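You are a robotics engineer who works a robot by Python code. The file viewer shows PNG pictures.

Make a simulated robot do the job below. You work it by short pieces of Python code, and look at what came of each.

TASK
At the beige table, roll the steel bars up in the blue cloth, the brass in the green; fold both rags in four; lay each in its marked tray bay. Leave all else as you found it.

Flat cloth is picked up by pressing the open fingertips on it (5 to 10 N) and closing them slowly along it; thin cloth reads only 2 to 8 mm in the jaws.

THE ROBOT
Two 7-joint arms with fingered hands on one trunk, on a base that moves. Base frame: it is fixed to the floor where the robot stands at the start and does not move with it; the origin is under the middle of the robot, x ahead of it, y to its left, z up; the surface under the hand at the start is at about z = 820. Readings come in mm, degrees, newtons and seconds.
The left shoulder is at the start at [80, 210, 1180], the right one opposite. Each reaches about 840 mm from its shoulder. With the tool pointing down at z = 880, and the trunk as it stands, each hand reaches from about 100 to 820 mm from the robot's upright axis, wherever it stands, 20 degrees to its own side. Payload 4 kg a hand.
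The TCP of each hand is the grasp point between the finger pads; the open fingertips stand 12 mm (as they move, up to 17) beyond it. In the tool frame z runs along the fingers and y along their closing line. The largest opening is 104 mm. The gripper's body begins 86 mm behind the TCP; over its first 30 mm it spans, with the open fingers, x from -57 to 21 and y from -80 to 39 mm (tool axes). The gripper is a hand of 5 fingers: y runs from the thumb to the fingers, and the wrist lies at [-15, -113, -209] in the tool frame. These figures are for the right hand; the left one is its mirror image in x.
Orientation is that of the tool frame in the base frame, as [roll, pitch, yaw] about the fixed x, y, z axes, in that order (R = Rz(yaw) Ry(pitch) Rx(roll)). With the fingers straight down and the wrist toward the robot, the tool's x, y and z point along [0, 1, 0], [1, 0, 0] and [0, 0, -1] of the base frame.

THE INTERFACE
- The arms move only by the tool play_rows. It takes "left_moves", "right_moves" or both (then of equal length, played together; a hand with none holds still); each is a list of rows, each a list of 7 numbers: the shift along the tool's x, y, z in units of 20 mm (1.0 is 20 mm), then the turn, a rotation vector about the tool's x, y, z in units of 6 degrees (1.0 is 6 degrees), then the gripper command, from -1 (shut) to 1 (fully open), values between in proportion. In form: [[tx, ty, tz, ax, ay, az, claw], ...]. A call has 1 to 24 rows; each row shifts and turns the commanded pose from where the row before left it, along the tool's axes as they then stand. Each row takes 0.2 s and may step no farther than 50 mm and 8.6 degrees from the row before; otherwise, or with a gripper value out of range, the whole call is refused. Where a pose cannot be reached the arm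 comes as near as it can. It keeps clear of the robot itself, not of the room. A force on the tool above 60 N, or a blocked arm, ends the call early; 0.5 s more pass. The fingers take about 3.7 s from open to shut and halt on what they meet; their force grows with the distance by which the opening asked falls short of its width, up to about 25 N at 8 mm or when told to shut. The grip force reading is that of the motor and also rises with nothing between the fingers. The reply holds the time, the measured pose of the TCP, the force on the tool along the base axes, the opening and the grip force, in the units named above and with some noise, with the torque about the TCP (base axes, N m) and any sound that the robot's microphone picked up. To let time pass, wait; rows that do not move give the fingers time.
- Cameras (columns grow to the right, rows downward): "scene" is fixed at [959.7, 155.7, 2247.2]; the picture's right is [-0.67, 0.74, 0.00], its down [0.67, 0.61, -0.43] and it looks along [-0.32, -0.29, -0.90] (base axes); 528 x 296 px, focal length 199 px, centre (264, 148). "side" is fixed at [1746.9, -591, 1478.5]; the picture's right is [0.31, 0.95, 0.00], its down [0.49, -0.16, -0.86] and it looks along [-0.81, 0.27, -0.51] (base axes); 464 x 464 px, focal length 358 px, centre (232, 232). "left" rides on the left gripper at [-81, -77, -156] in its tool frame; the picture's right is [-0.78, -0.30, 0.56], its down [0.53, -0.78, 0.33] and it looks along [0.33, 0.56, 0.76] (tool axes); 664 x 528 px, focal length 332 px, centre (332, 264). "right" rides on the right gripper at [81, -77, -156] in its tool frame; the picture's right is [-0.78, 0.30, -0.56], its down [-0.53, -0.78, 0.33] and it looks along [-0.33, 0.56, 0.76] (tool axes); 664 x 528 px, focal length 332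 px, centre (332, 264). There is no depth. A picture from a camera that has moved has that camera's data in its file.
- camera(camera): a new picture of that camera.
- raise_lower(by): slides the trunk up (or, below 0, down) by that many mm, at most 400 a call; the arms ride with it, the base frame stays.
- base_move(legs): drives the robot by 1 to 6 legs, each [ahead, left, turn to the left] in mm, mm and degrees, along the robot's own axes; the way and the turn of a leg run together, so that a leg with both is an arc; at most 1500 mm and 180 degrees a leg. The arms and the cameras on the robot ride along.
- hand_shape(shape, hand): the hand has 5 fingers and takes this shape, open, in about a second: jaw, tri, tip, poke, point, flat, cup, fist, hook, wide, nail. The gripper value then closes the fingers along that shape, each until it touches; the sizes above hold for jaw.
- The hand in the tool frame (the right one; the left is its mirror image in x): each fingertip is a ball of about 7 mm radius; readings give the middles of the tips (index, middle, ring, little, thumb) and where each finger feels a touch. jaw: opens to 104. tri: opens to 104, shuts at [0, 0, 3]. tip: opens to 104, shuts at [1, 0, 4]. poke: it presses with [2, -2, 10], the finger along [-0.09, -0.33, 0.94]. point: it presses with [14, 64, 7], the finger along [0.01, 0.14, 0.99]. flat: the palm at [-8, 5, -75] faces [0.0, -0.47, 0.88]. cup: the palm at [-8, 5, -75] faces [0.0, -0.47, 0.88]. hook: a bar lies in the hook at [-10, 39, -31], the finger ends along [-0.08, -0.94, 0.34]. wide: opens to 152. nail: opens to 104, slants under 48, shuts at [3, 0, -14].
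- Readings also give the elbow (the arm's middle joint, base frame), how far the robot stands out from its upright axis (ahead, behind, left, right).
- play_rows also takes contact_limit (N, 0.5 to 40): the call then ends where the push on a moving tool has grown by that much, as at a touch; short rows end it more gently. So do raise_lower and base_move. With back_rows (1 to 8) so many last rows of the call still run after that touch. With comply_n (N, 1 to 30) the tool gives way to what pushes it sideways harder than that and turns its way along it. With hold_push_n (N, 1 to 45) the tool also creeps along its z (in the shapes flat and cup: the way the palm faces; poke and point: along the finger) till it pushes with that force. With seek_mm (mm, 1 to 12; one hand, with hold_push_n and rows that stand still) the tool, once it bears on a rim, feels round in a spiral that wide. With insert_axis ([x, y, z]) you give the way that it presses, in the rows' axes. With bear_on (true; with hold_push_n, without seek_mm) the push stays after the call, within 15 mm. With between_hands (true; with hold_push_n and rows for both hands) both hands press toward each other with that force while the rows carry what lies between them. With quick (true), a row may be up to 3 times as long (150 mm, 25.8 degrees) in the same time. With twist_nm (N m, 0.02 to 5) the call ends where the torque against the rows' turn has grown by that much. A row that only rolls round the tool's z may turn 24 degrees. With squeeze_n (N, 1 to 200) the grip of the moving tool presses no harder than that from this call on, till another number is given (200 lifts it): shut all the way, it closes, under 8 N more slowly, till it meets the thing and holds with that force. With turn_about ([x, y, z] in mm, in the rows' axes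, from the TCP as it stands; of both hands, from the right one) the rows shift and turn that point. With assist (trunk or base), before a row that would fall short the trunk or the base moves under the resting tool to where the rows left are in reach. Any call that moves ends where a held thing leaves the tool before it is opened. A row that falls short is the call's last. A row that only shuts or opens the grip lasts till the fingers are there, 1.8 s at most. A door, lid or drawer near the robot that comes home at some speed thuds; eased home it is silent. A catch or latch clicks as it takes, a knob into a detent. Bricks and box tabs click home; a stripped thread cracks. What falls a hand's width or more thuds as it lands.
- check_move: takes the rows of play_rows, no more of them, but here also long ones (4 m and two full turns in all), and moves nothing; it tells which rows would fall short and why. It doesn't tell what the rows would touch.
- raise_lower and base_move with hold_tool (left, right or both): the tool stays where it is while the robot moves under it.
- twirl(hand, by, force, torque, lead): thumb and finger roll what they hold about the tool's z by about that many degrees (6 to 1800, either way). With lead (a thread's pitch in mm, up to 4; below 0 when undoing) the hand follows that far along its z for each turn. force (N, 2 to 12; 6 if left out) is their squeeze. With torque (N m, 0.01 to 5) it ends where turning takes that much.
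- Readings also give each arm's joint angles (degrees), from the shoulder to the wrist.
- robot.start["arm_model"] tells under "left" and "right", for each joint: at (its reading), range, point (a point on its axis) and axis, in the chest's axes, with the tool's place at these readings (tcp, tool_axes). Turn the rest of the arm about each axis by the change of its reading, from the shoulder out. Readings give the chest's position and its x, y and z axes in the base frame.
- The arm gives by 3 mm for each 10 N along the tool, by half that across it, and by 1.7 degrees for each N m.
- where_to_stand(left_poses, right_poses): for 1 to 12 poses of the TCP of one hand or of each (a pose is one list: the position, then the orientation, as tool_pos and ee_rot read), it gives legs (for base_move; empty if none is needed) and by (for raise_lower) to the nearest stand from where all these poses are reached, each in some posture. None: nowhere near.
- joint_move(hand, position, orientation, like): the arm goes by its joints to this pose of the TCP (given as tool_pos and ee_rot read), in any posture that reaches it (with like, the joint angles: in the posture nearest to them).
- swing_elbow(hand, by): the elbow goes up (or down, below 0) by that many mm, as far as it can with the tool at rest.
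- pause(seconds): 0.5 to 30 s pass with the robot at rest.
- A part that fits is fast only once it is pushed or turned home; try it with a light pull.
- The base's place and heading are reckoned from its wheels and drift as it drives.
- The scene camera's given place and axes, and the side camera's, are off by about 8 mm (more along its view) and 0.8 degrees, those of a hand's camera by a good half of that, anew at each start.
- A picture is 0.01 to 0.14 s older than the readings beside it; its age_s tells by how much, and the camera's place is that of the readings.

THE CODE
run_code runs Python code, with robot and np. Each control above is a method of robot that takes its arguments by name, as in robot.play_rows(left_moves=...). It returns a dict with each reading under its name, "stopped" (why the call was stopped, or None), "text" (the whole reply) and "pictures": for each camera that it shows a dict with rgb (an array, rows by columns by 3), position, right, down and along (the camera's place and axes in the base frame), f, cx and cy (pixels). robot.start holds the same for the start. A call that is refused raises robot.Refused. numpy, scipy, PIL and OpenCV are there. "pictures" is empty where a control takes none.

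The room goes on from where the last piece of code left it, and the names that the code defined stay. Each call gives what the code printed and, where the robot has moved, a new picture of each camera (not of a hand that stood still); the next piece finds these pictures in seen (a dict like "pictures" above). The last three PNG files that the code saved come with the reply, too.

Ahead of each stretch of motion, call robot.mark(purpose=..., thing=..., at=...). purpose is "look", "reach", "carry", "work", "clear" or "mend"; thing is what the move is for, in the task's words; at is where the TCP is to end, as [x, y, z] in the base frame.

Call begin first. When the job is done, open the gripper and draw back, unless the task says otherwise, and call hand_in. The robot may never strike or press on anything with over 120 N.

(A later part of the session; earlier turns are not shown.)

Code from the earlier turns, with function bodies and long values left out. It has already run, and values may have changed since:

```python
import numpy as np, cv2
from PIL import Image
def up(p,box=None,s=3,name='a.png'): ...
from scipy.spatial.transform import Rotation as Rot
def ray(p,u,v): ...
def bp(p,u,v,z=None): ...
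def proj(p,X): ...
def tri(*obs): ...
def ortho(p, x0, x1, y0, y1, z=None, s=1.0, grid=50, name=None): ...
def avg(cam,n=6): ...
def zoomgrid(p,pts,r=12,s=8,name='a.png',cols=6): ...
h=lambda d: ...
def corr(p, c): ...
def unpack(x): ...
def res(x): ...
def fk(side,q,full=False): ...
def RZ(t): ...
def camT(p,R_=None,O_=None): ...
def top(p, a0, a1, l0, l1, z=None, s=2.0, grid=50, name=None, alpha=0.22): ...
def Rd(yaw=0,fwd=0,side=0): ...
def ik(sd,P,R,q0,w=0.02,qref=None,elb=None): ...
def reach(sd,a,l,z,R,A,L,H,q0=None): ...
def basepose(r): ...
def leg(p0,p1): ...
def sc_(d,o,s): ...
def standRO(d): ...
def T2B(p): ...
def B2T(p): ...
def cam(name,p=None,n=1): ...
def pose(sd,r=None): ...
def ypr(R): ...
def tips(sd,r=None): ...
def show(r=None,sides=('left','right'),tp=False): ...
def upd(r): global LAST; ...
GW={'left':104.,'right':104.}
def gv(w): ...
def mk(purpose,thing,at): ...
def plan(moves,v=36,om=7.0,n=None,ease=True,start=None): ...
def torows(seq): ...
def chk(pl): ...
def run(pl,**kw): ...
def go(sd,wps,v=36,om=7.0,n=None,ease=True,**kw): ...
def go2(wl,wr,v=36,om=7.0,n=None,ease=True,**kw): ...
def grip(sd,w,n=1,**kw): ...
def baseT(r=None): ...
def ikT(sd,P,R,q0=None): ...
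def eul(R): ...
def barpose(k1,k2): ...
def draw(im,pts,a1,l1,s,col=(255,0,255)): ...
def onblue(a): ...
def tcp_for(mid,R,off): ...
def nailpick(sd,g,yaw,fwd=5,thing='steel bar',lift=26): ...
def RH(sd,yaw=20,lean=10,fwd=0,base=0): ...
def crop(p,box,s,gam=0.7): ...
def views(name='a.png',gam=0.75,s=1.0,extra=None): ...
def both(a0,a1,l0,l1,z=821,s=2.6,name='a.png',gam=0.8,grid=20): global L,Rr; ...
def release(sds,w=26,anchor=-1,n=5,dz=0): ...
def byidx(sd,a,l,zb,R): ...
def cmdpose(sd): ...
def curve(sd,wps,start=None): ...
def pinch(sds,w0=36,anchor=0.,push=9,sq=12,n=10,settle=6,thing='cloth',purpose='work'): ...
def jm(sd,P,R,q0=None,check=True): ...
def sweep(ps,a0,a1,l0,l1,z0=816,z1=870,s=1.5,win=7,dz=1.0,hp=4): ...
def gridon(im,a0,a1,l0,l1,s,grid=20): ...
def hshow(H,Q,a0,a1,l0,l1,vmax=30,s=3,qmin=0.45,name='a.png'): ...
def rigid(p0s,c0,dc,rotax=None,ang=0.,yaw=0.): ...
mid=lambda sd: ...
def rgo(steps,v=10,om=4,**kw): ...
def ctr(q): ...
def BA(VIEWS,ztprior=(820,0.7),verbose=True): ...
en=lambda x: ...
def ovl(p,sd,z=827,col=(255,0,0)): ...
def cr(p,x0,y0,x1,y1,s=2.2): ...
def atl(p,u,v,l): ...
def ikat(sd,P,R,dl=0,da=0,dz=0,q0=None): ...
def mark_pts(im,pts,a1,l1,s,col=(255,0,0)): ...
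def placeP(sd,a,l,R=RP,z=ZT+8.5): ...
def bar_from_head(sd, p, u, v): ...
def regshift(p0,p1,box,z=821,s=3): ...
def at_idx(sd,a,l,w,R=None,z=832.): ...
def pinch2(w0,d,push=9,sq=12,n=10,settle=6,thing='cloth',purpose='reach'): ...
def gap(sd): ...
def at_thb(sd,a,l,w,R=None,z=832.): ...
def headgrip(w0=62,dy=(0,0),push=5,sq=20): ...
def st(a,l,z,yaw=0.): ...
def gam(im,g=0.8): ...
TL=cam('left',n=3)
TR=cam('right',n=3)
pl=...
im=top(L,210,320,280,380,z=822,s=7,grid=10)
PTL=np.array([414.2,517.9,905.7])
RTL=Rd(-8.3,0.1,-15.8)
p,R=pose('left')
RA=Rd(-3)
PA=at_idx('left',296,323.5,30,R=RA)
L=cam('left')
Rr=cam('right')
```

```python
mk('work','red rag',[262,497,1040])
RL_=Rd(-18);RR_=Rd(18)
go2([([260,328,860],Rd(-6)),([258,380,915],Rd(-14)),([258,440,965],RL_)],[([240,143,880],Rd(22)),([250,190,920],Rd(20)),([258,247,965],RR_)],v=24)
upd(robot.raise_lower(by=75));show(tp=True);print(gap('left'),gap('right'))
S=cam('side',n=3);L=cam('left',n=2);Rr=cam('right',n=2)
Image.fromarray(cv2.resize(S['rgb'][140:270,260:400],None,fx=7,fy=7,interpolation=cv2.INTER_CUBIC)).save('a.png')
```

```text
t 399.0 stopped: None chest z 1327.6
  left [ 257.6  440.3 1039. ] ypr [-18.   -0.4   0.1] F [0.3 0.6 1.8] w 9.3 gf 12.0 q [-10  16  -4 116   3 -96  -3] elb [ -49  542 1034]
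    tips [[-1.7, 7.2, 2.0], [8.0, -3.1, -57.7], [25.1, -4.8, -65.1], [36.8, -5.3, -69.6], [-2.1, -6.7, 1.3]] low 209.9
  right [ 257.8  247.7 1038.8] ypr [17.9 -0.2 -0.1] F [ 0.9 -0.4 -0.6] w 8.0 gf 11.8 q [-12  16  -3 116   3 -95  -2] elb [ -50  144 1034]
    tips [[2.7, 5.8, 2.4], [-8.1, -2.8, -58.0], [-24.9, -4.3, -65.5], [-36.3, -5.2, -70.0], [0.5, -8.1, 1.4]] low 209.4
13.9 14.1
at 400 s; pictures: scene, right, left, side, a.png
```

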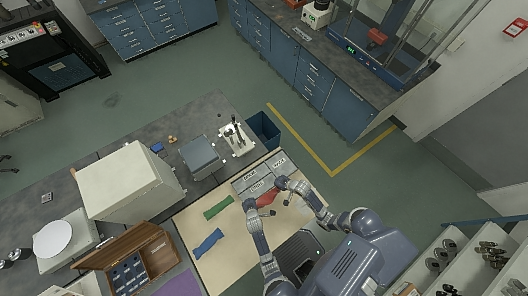

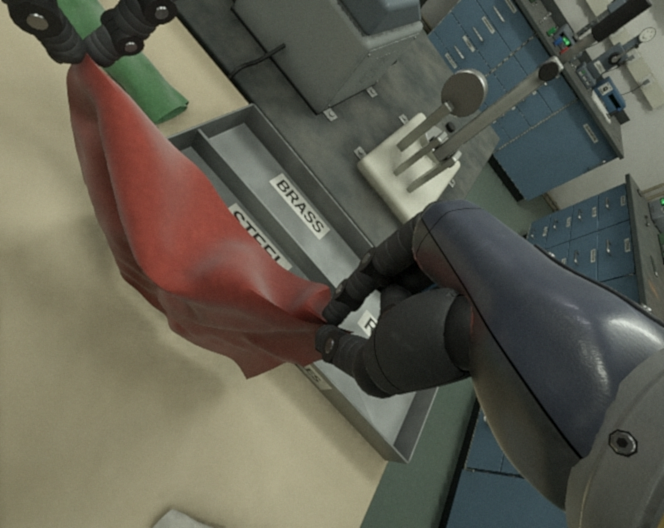

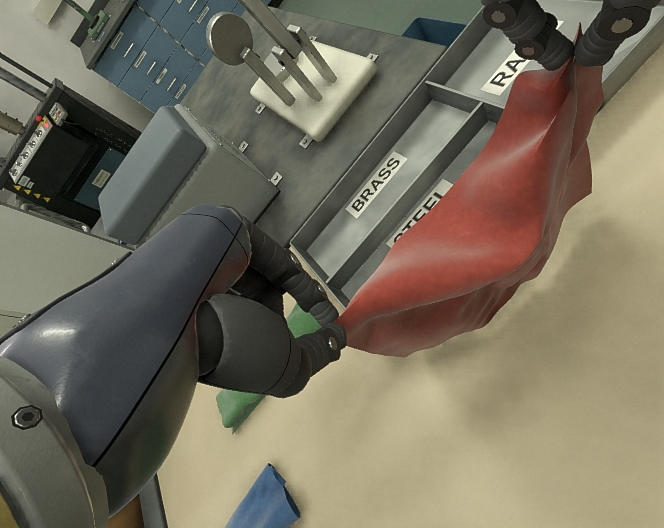

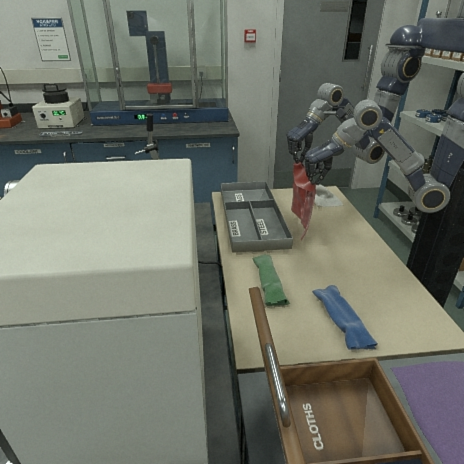

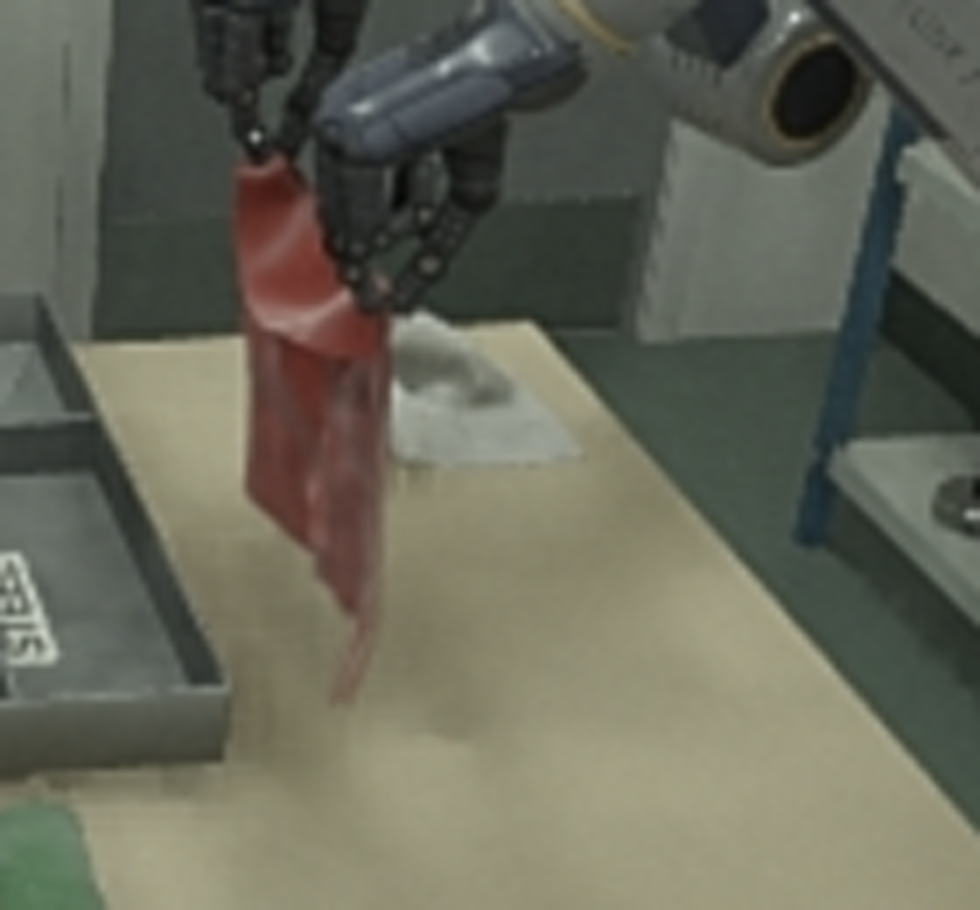

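```python
print('RB',tri((Rr,247,378),(L,591,192),(S,295.3,209.7)))
print('LB',tri((L,408,356),(S,308.6,241)),tri((Rr,122,275),(S,308.6,241)),tri((Rr,122,275),(L,408,356)))
Image.fromarray(gam(np.hstack([cv2.resize(L['rgb'][10:370,320:620],None,fx=2.5,fy=2.5,interpolation=cv2.INTER_CUBIC),cv2.resize(Rr['rgb'][30:390,50:350],None,fx=2.5,fy=2.5,interpolation=cv2.INTER_CUBIC)]),0.7)).save('a.png')
Image.fromarray(gam(np.hstack([top(X,190,330,220,470,z=1018,s=3,grid=10) for X in(L,Rr)]))).save('b.png')
```

```text
RB (array([259.19888411, 225.87587362, 839.59509259]), [array([-5.3,  2.8]), array([1.8, 7.3]), array([-2.8, -1.8])])
LB (array([274.70729122, 462.5672998 , 842.95694819]), [array([2.8, 7.8]), array([-2.5, -0.9])]) (array([251.298987  , 394.6887473 , 797.89254116]), [array([-10.8,   2.5]), array([-2.8, -0.8])]) (array([ 172.99489185,  355.66284856, 1146.30521184]), [array([-229.6, -261.3]), array([ 218.8, -194.6])])
at 400 s; pictures: a.png, b.png
```

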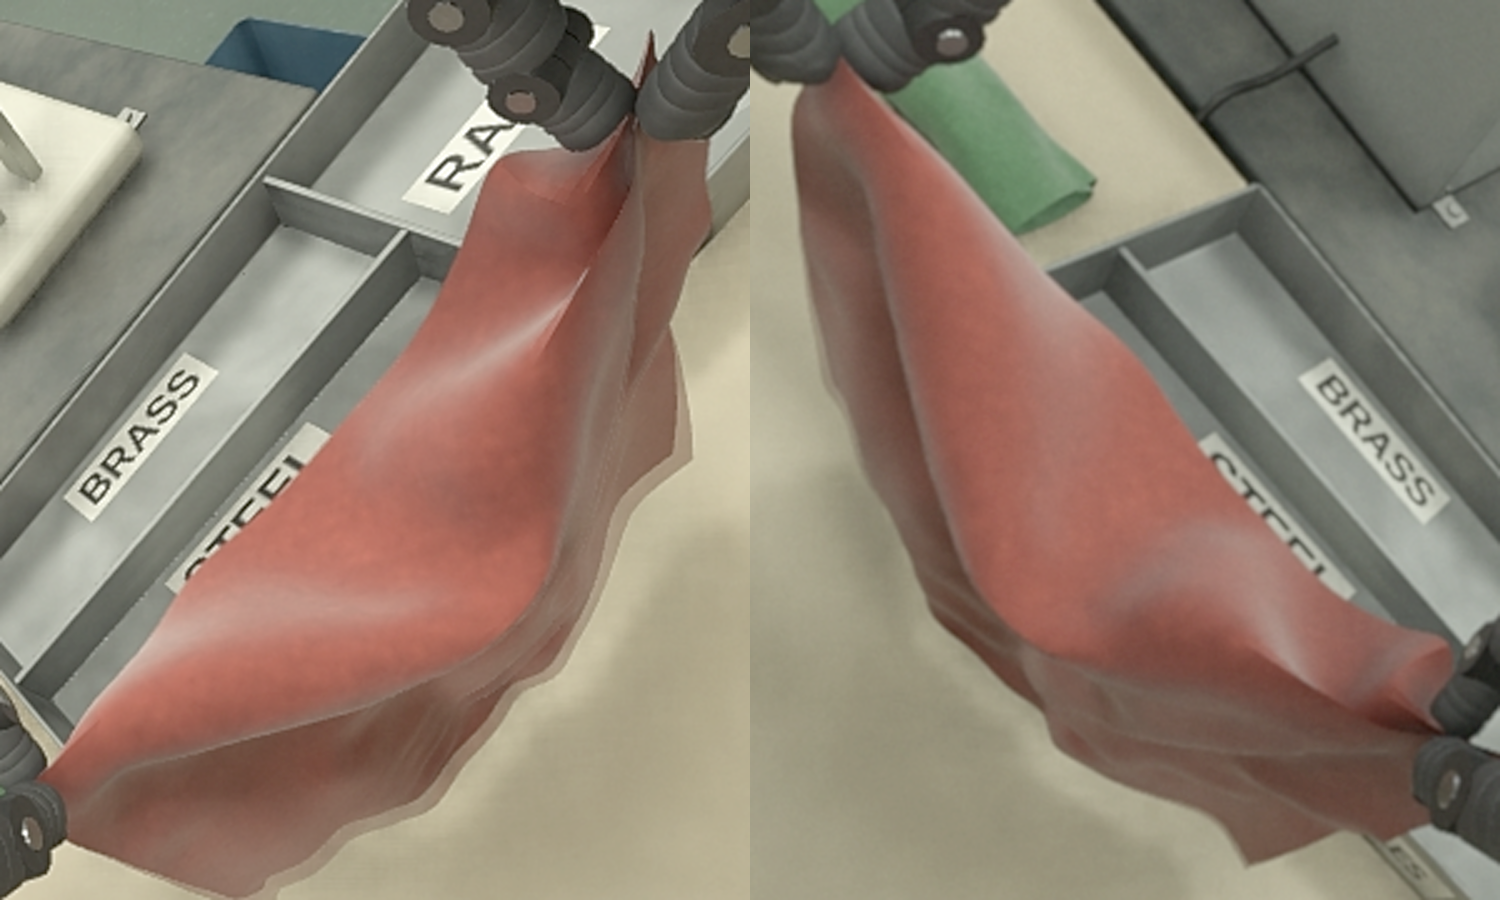

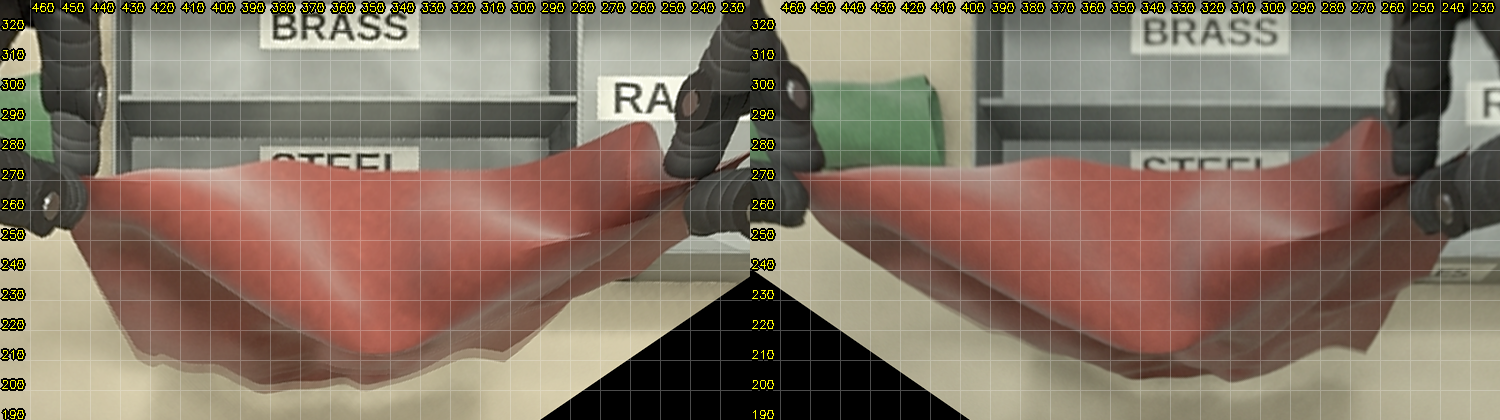

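```python
RL_=Rd(-13);RR_=Rd(13)
def pair(path,lc,sep,**kw):
    wl=[];wr=[]
    for pt in path:
        a,z=pt[:2];l=pt[2] if len(pt)>2 else lc;s_=pt[3] if len(pt)>3 else sep
        wl.append(([a,l+s_/2,z],RL_));wr.append(([a,l-s_/2,z],RR_))
    return go2(wl,wr,**kw)
mk('work','red rag',[245,507,833])
pair([(280,1040,375,206),(296,1034)],398,215,v=16)
print(gap('left'),gap('right'))
pair([(280,1014),(240,975),(185,930),(135,893)],398,215,v=16)
show();print(gap('left'),gap('right'))
both(90,330,250,550,z=821,s=2.4)
S=cam('side',n=3);Image.fromarray(cv2.resize(S['rgb'][170:270,280:400],None,fx=8,fy=8,interpolation=cv2.INTER_CUBIC)).save('b.png')
```

```text
13.9 14.1
t 405.2 stopped: None chest z 1327.6
  left [134.3 504.7 892.9] ypr [-13.1  -0.3  -0.3] F [ 0.1 -1.9  2.5] w 9.3 gf 11.8 q [ -3 -28   0 120   8 -56 -12] elb [-271  561 1073]
  right [135.  290.9 892.8] ypr [12.7  0.3  0.3] F [ 1.1 -0.8  0. ] w 7.7 gf 11.9 q [-23 -19 -13 115 -19 -61  25] elb [-219   82 1051]
  > left joints allow a turn about the tool's z of: [90.0, -90.0]
  > right joints allow a turn about the tool's z of: [70.0, -120.0]
13.9 14.1
at 405 s; pictures: scene, right, left, side, a.png, b.png
```

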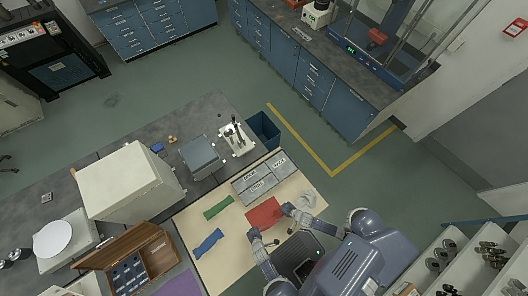

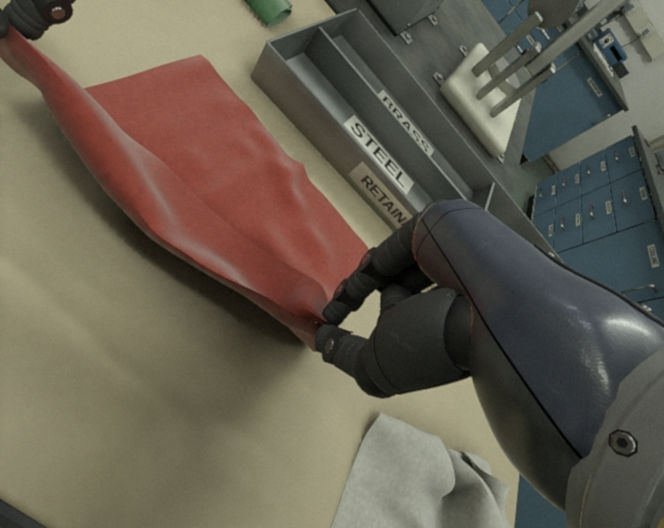

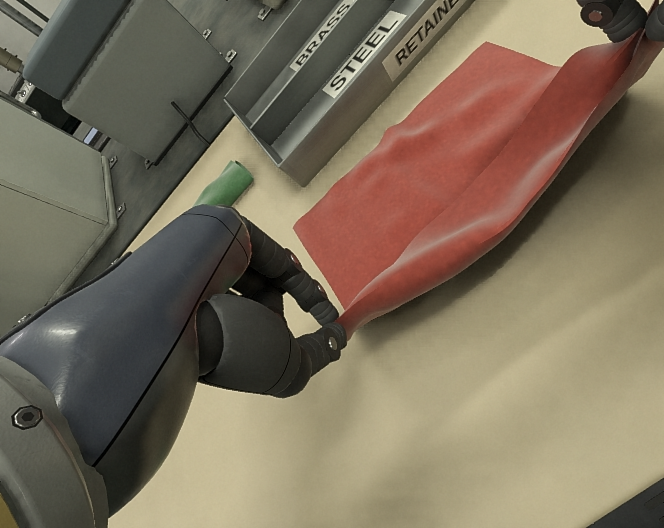

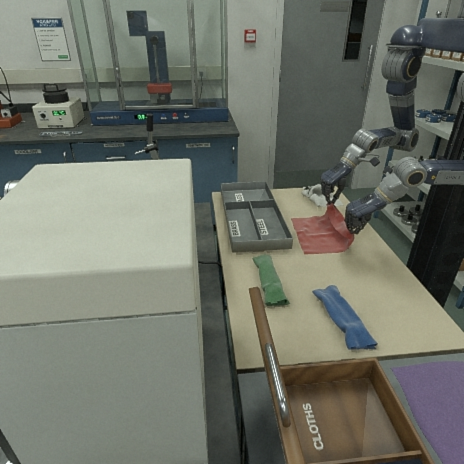

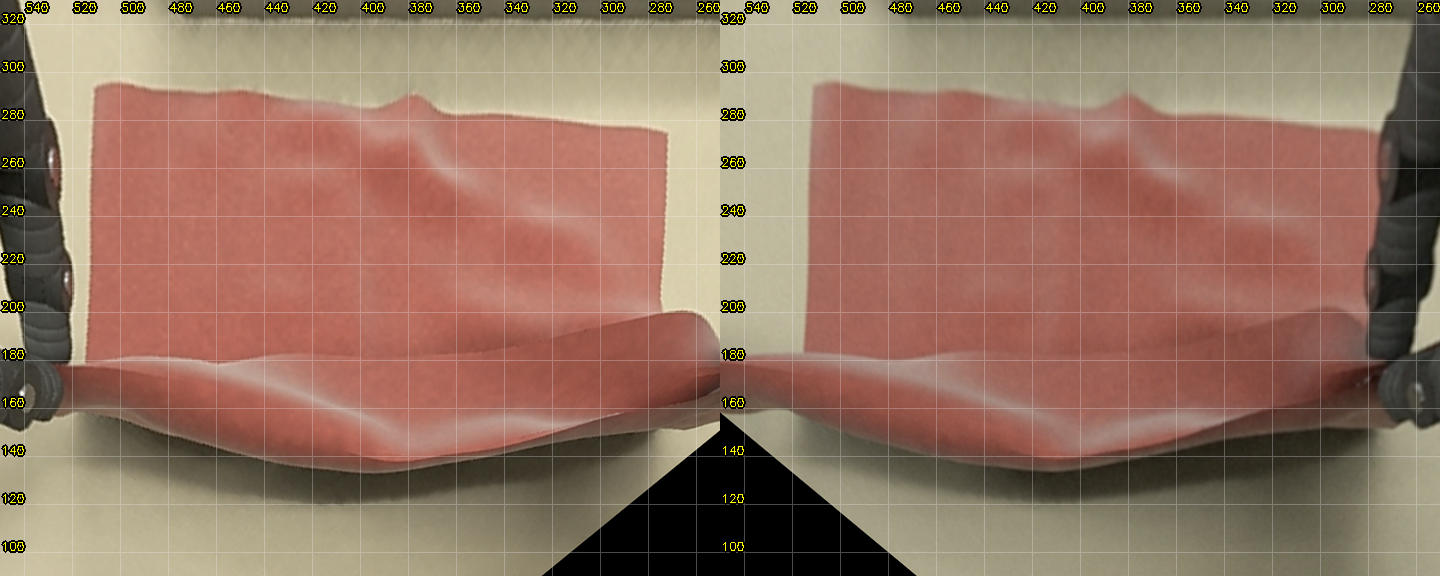

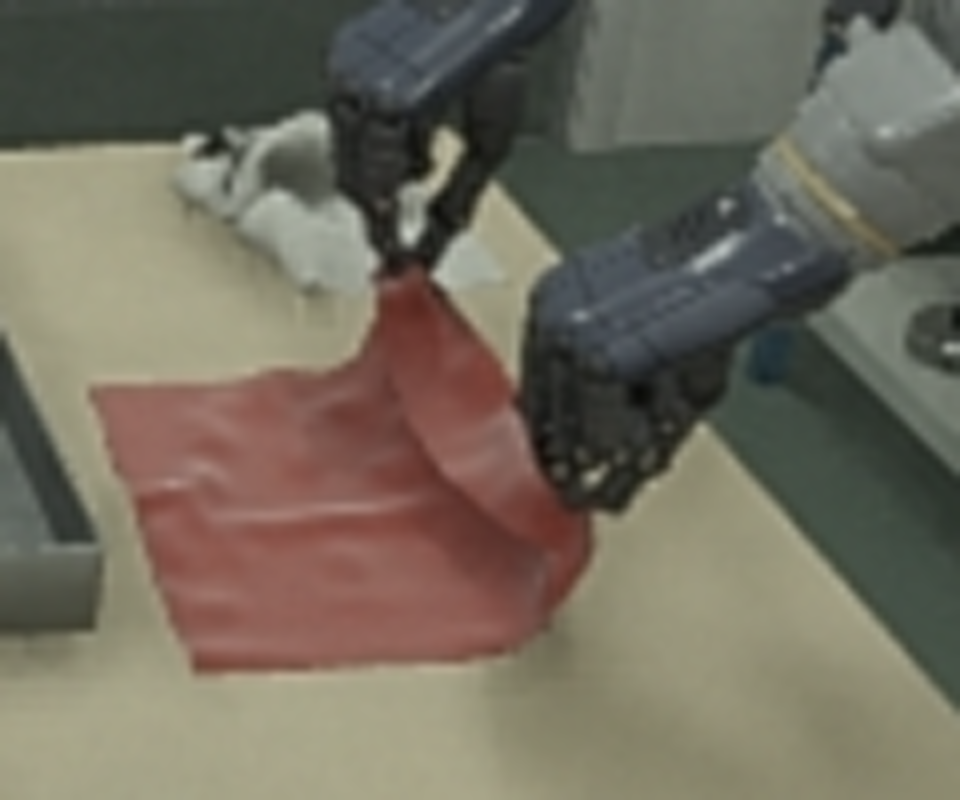

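```python
def RY(pitch,yaw_):  # yaw about z, then pitch about the table's l axis (fingers forward for pitch>0)
    return Rot.from_rotvec([0,-np.radians(pitch),0]).as_matrix()@Rd(yaw_)
print(ypr(RY(35,-13)))
pl=plan({'left':[([178,503,893],RY(14,-15)),([222,502,882],RY(28,-17)),([248,501,868],RY(35,-17))],
         'right':[([170,288,892],RY(14,11)),([207,286,882],RY(28,9)),([230,285,868],RY(35,9))]},v=15,om=5)
run(pl);show(tp=True);print(gap('left'),gap('right'))
both(120,330,250,550,z=821,s=2.4)
S=cam('side',n=3);Image.fromarray(cv2.resize(S['rgb'][180:280,270:390],None,fx=8,fy=8,interpolation=cv2.INTER_CUBIC)).save('b.png')
```

```text
[-15.7398545   33.97808117   8.95125327]
t 408.3 stopped: None chest z 1327.6
  left [247.8 501.  869. ] ypr [-20.3  33.6  11.5] F [-2.1 -2.7  2.5] w 9.3 gf 11.9 q [-24 -24  12  94  21   1 -26] elb [-242  605 1062]
    tips [[-1.7, 7.2, 2.0], [8.0, -3.1, -57.7], [25.1, -4.8, -65.1], [36.8, -5.3, -69.6], [-2.1, -6.7, 1.3]] low 36.9
  right [230.5 284.  867.2] ypr [11.  34.4 -6.6] F [ 1.5  0.2 -0.4] w 7.7 gf 11.8 q [-15 -20 -17  90 -92 -26  89] elb [-226   95 1051]
    tips [[2.7, 5.8, 2.4], [-8.1, -2.8, -58.0], [-24.9, -4.3, -65.5], [-36.3, -5.2, -70.0], [0.5, -8.1, 1.4]] low 34.4
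  > left joints allow a turn about the tool's z of: [60.0, -20.0]
  > right joints allow a turn about the tool's z of: [120.0, -10.0]
13.9 14.1
at 408 s; pictures: scene, right, left, side, a.png, b.png
```

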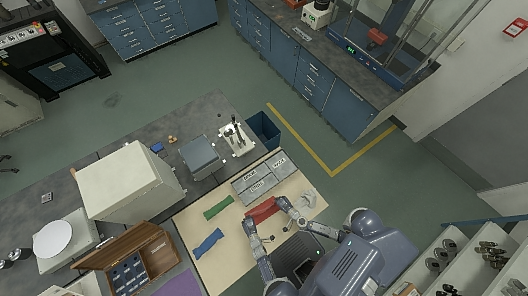

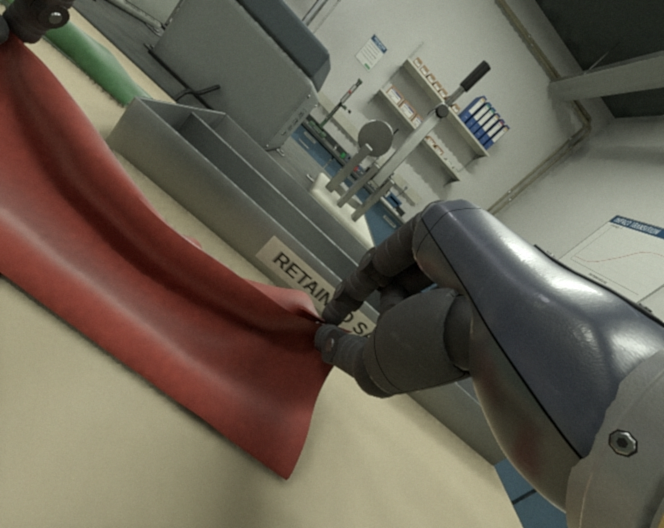

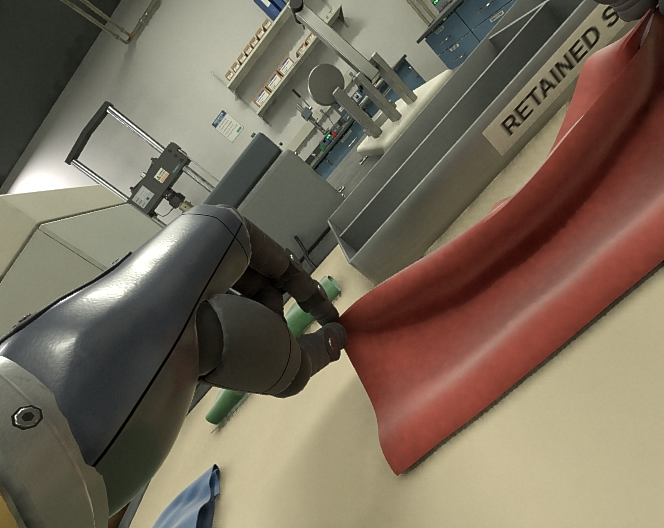

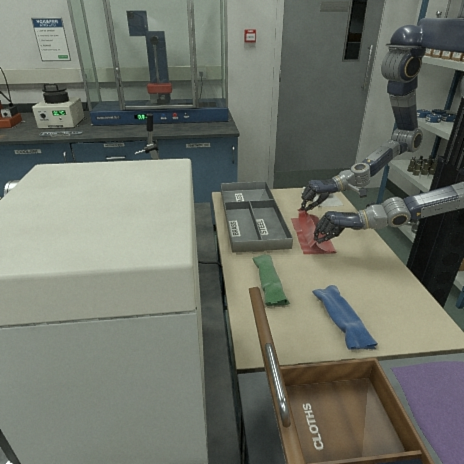

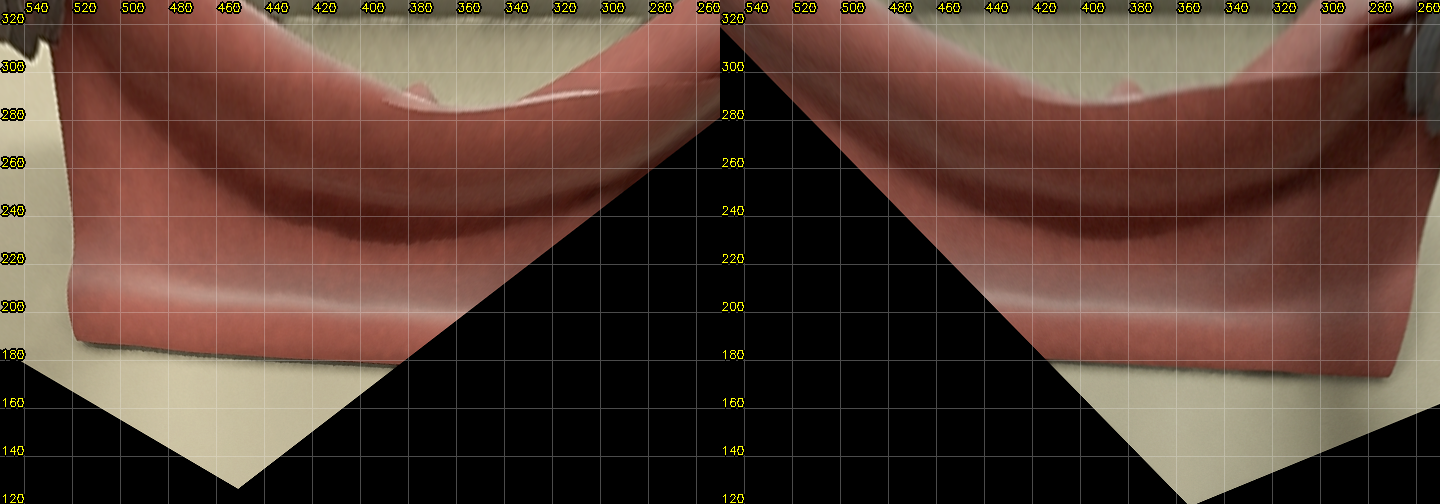

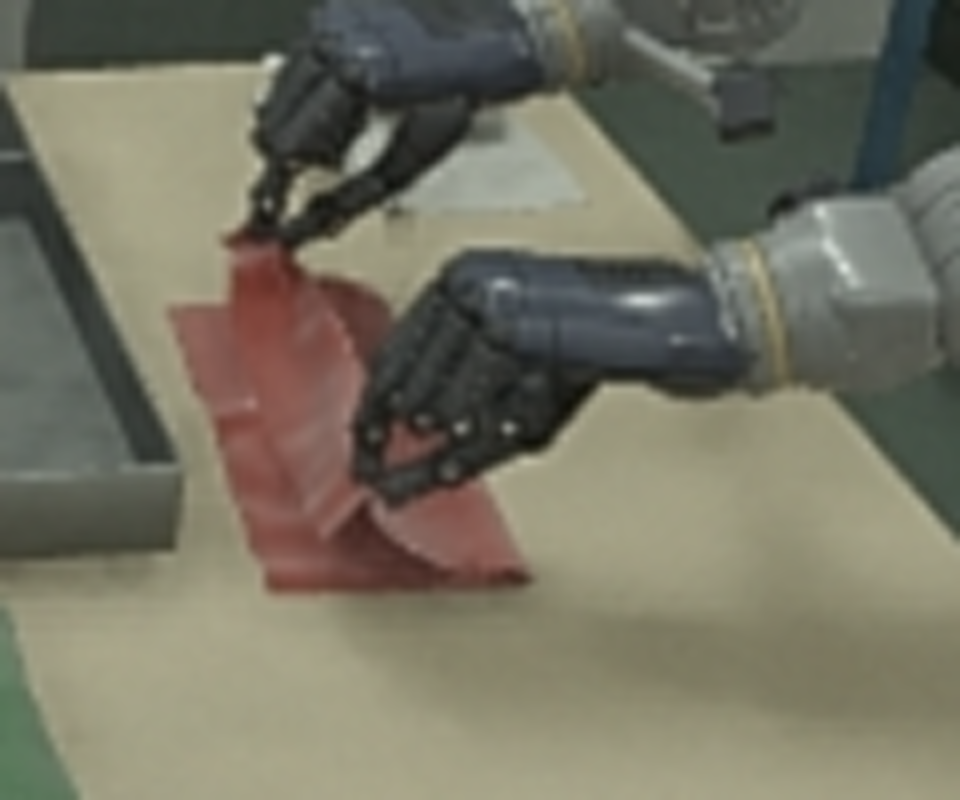

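```python
RLp=RY(35,-17);RRp=RY(35,9)
mk('mend','red rag',[245,501,835])
wl=[(215,893),(178,900),(160,892),(198,890),(227,872),(241,850),(244,838)]
wr=[(200,887),(168,891),(151,884),(186,882),(211,866),(223,847),(226,838)]
pl=plan({'left':[([a,501,z],RLp) for a,z in wl],'right':[([a,285,z],RRp) for a,z in wr]},v=14,om=5)
run(pl);show(tp=True);print(gap('left'),gap('right'))
both(120,330,250,550,z=823,s=2.4)
S=cam('side',n=3);Image.fromarray(cv2.resize(S['rgb'][180:280,270:390],None,fx=8,fy=8,interpolation=cv2.INTER_CUBIC)).save('b.png')
C=cam('scene',n=4);top(C,120,330,250,550,z=823,s=3,grid=20,name='c.png');
```

```text
t 412.1 stopped: None chest z 1327.6
  left [244.9 501.2 837.7] ypr [-20.4  33.1  11.6] F [-1.4 -2.   3.4] w 9.3 gf 12.1 q [-27 -23  13  87  20   6 -24] elb [-235  608 1059]
    tips [[-1.7, 7.2, 2.0], [8.0, -3.1, -57.7], [25.1, -4.8, -65.1], [36.8, -5.3, -69.6], [-2.1, -6.7, 1.3]] low 5.6
  right [226.  285.4 838.2] ypr [11.  34.4 -6.6] F [ 1.8  0.1 -0.1] w 7.7 gf 12.0 q [ -20  -18  -15   84 -100  -29  100] elb [-215   89 1048]
    tips [[2.7, 5.8, 2.4], [-8.1, -2.8, -58.0], [-24.9, -4.3, -65.5], [-36.3, -5.2, -70.0], [0.5, -8.1, 1.4]] low 5.4
  > left joints allow a turn about the tool's z of: [60.0, -30.0]
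  > right joints allow a turn about the tool's z of: [120.0, -320.0]
13.9 14.1
at 413 s; pictures: scene, right, left, side, a.png, b.png, c.png
```

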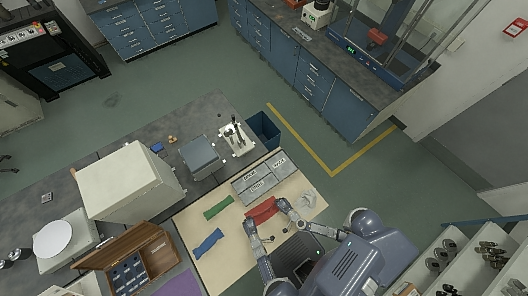

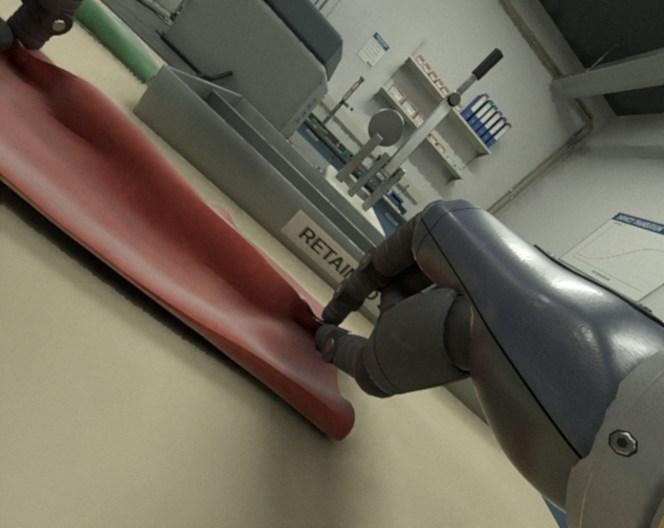

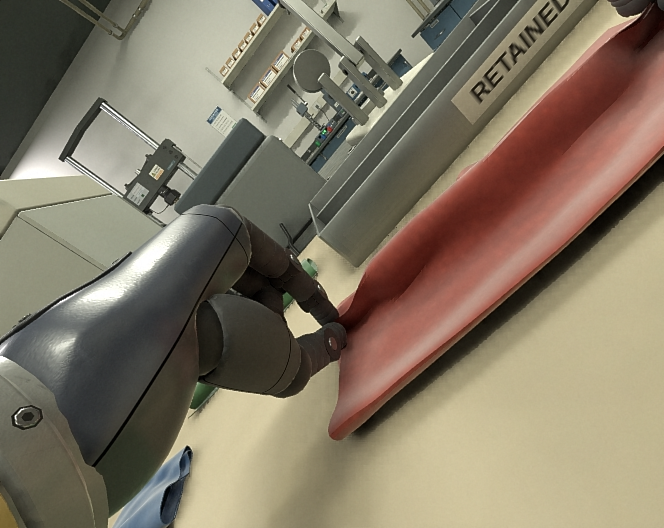

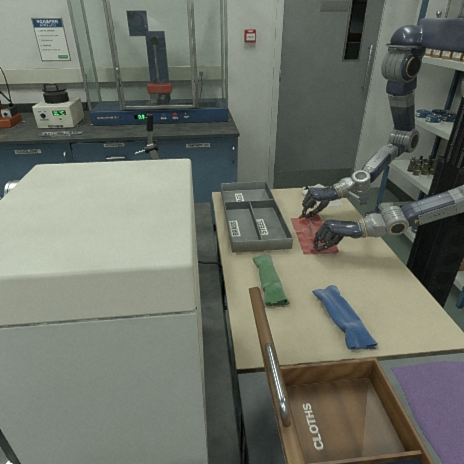

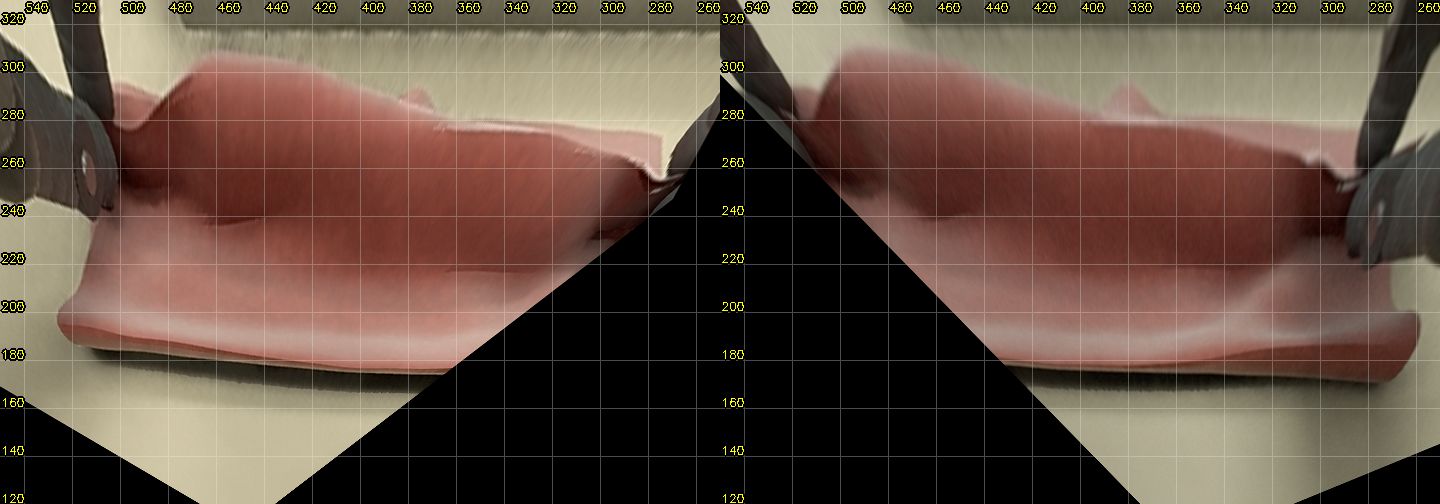

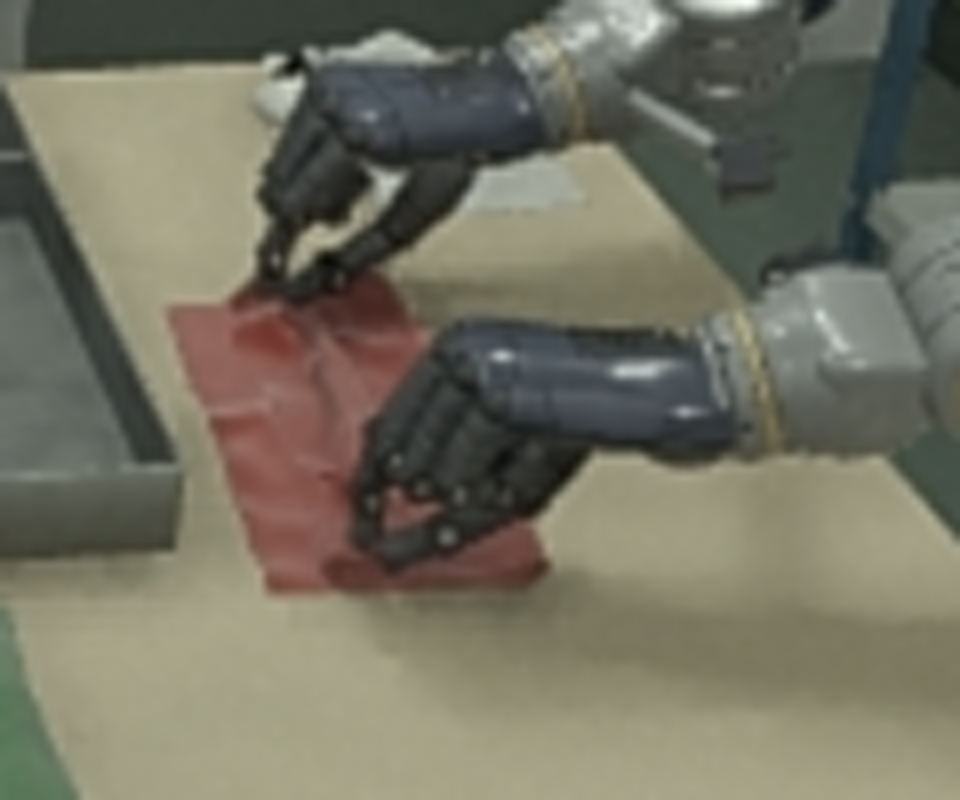

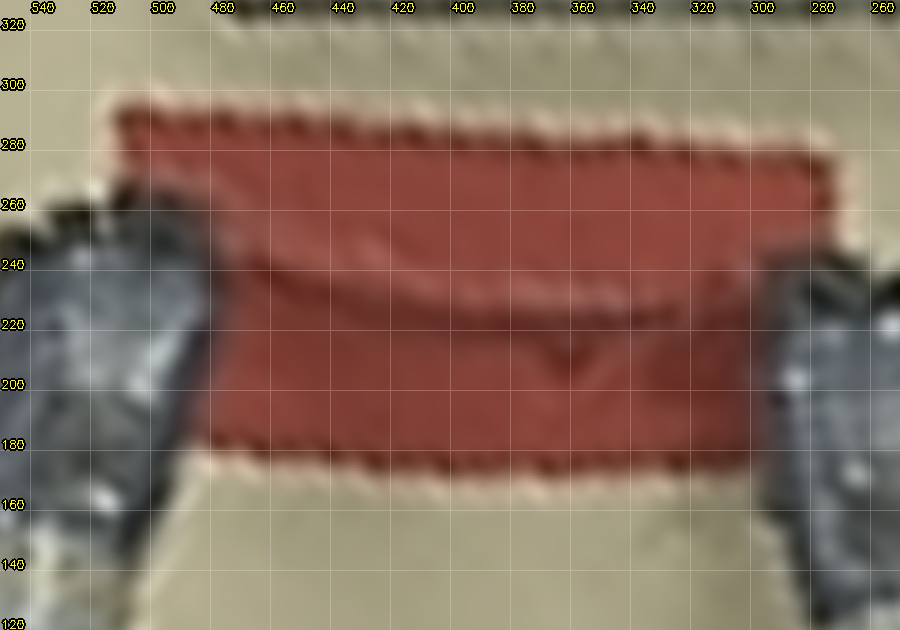

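```python
RLu=Rd(-12);RRu=Rd(10)
mk('work','red rag',[262,499,833])
go2([([246,501.5,835.5],RY(15,-15)),([246,501.5,833.5],RLu)],[([228,285,835.5],RY(15,9)),([228,285,833.5],RRu)],v=10,om=7)
def unpinch(w1,d,push=3.5,n=7,settle=3):
    rows={}
    for sd in w1:
        R=pose(sd)[1];t=R.T@np.array(d[sd],float)/n/20
        rows[sd+'_moves']=[[0,0,0,0,0,0,-1]]*settle+[[float(t[0]),float(t[1]),float(t[2]),0,0,0,gv(6+(w1[sd]-6)*k/n)] for k in range(1,n+1)]+[[0,0,0,0,0,0,gv(w1[sd])]]*2
    upd(robot.play_rows(**rows,hold_push_n=push))
    for sd in w1: GW[sd]=w1[sd]
    show(sides=list(w1),tp=True)
unpinch({'left':34,'right':36},{'left':[17,0,0],'right':[18,0,0]},push=4)
both(120,330,250,550,z=823,s=2.4)
```

```text
t 418.1 stopped: None chest z 1327.6
  left [263.8 501.5 831.9] ypr [-12.5   0.1   0.3] F [ 0.7 -0.4  1. ] w 23.4 gf 3.4 q [ -8  -3   5  91   7 -52 -12] elb [-146  555 1029]
    tips [[-1.7, 11.7, 2.1], [8.7, -4.5, -53.7], [25.2, -6.8, -60.9], [36.2, -8.5, -66.8], [-1.2, -8.4, 0.3]] low 2.8
  right [246.2 285.2 830.6] ypr [10.3 -0.2  0.3] F [ 2.4 -0.4  1.9] w 24.0 gf 4.0 q [-17  -1  -8  90 -11 -53  19] elb [-136  121 1028]
    tips [[1.1, 13.0, 1.7], [-8.0, -4.1, -53.5], [-24.8, -7.2, -59.7], [-36.8, -8.0, -66.2], [0.7, -10.1, -0.5]] low 1.9
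  > left_mean force: [-0.33, 0.17, 2.29]
  > right_mean force: [-0.02, -1.1, 2.8]
  > left joints allow a turn about the tool's z of: [180.0, -180.0]
  > right joints allow a turn about the tool's z of: [160.0, -190.0]
at 418 s; pictures: scene, right, left, side, a.png
```

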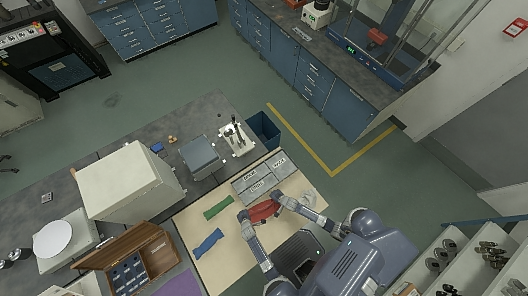

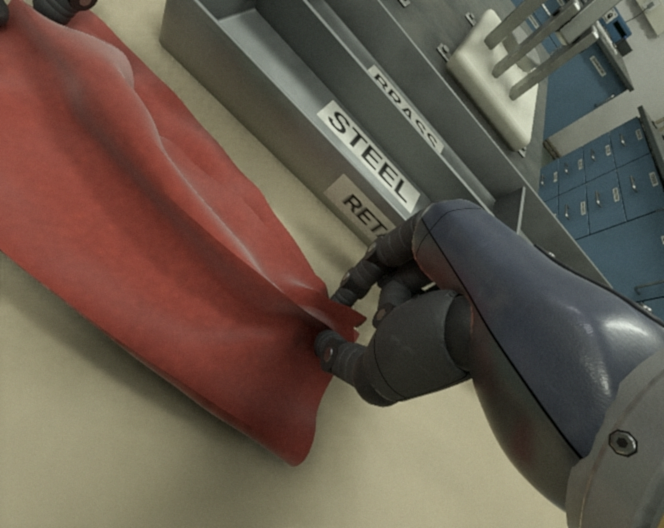

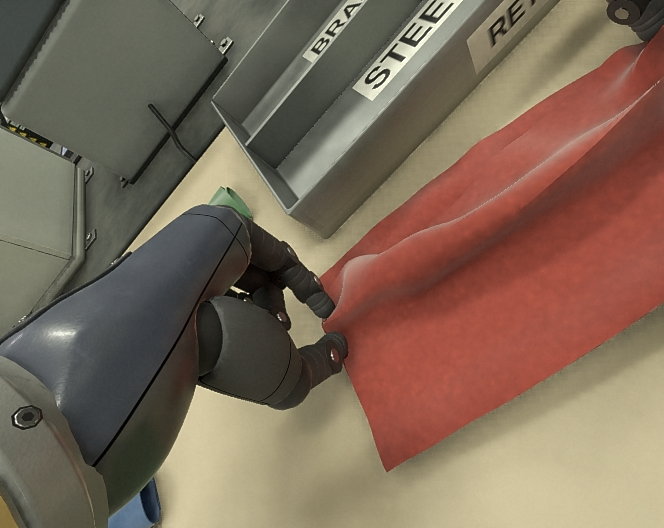

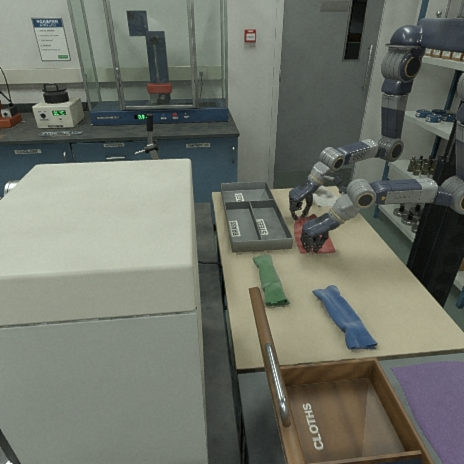

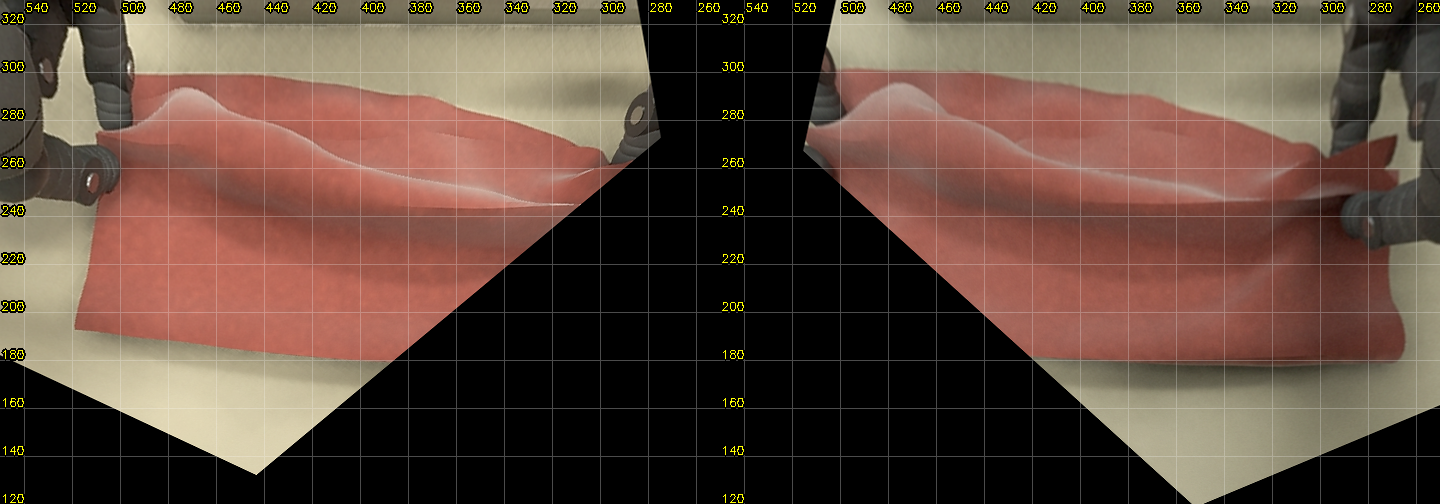

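```python
mk('clear','red rag',[250,505,900])
pl_=pose('left')[0];pr_=pose('right')[0]
go2([(pl_+[2,0,4],RLu,36),(pl_+[4,2,12],RLu,38),(pl_+[-4,6,70],Rd(-16),40)],[(pr_+[2,0,4],RRu,36),(pr_+[4,-2,12],RRu,38),(pr_+[0,-6,70],Rd(16),40)],v=12)
show()
both(140,330,250,550,z=823,s=2.4)
C=cam('scene',n=4);top(C,120,330,250,550,z=823,s=3,grid=20,name='c.png')
S=cam('side',n=3);Image.fromarray(cv2.resize(S['rgb'][180:280,270:390],None,fx=8,fy=8,interpolation=cv2.INTER_CUBIC)).save('b.png')
```

```text
t 420.4 stopped: None chest z 1327.6
  left [259.5 507.2 902.3] ypr [-15.6   0.2  -0.3] F [ 0.9  0.9 -0.9] w 37.4 gf 0.1 q [ -6  -1   6 103  11 -66 -17] elb [-137  552 1028]
  right [245.4 278.6 900.6] ypr [15.9 -0.   0. ] F [2.1 0.2 0.1] w 40.6 gf 0.0 q [-15   0  -7 102  -4 -65   6] elb [-130  125 1028]
  > left joints allow a turn about the tool's z of: [200.0, -210.0]
  > right joints allow a turn about the tool's z of: [190.0, -210.0]
at 420 s; pictures: scene, right, left, side, a.png, c.png, b.png
```

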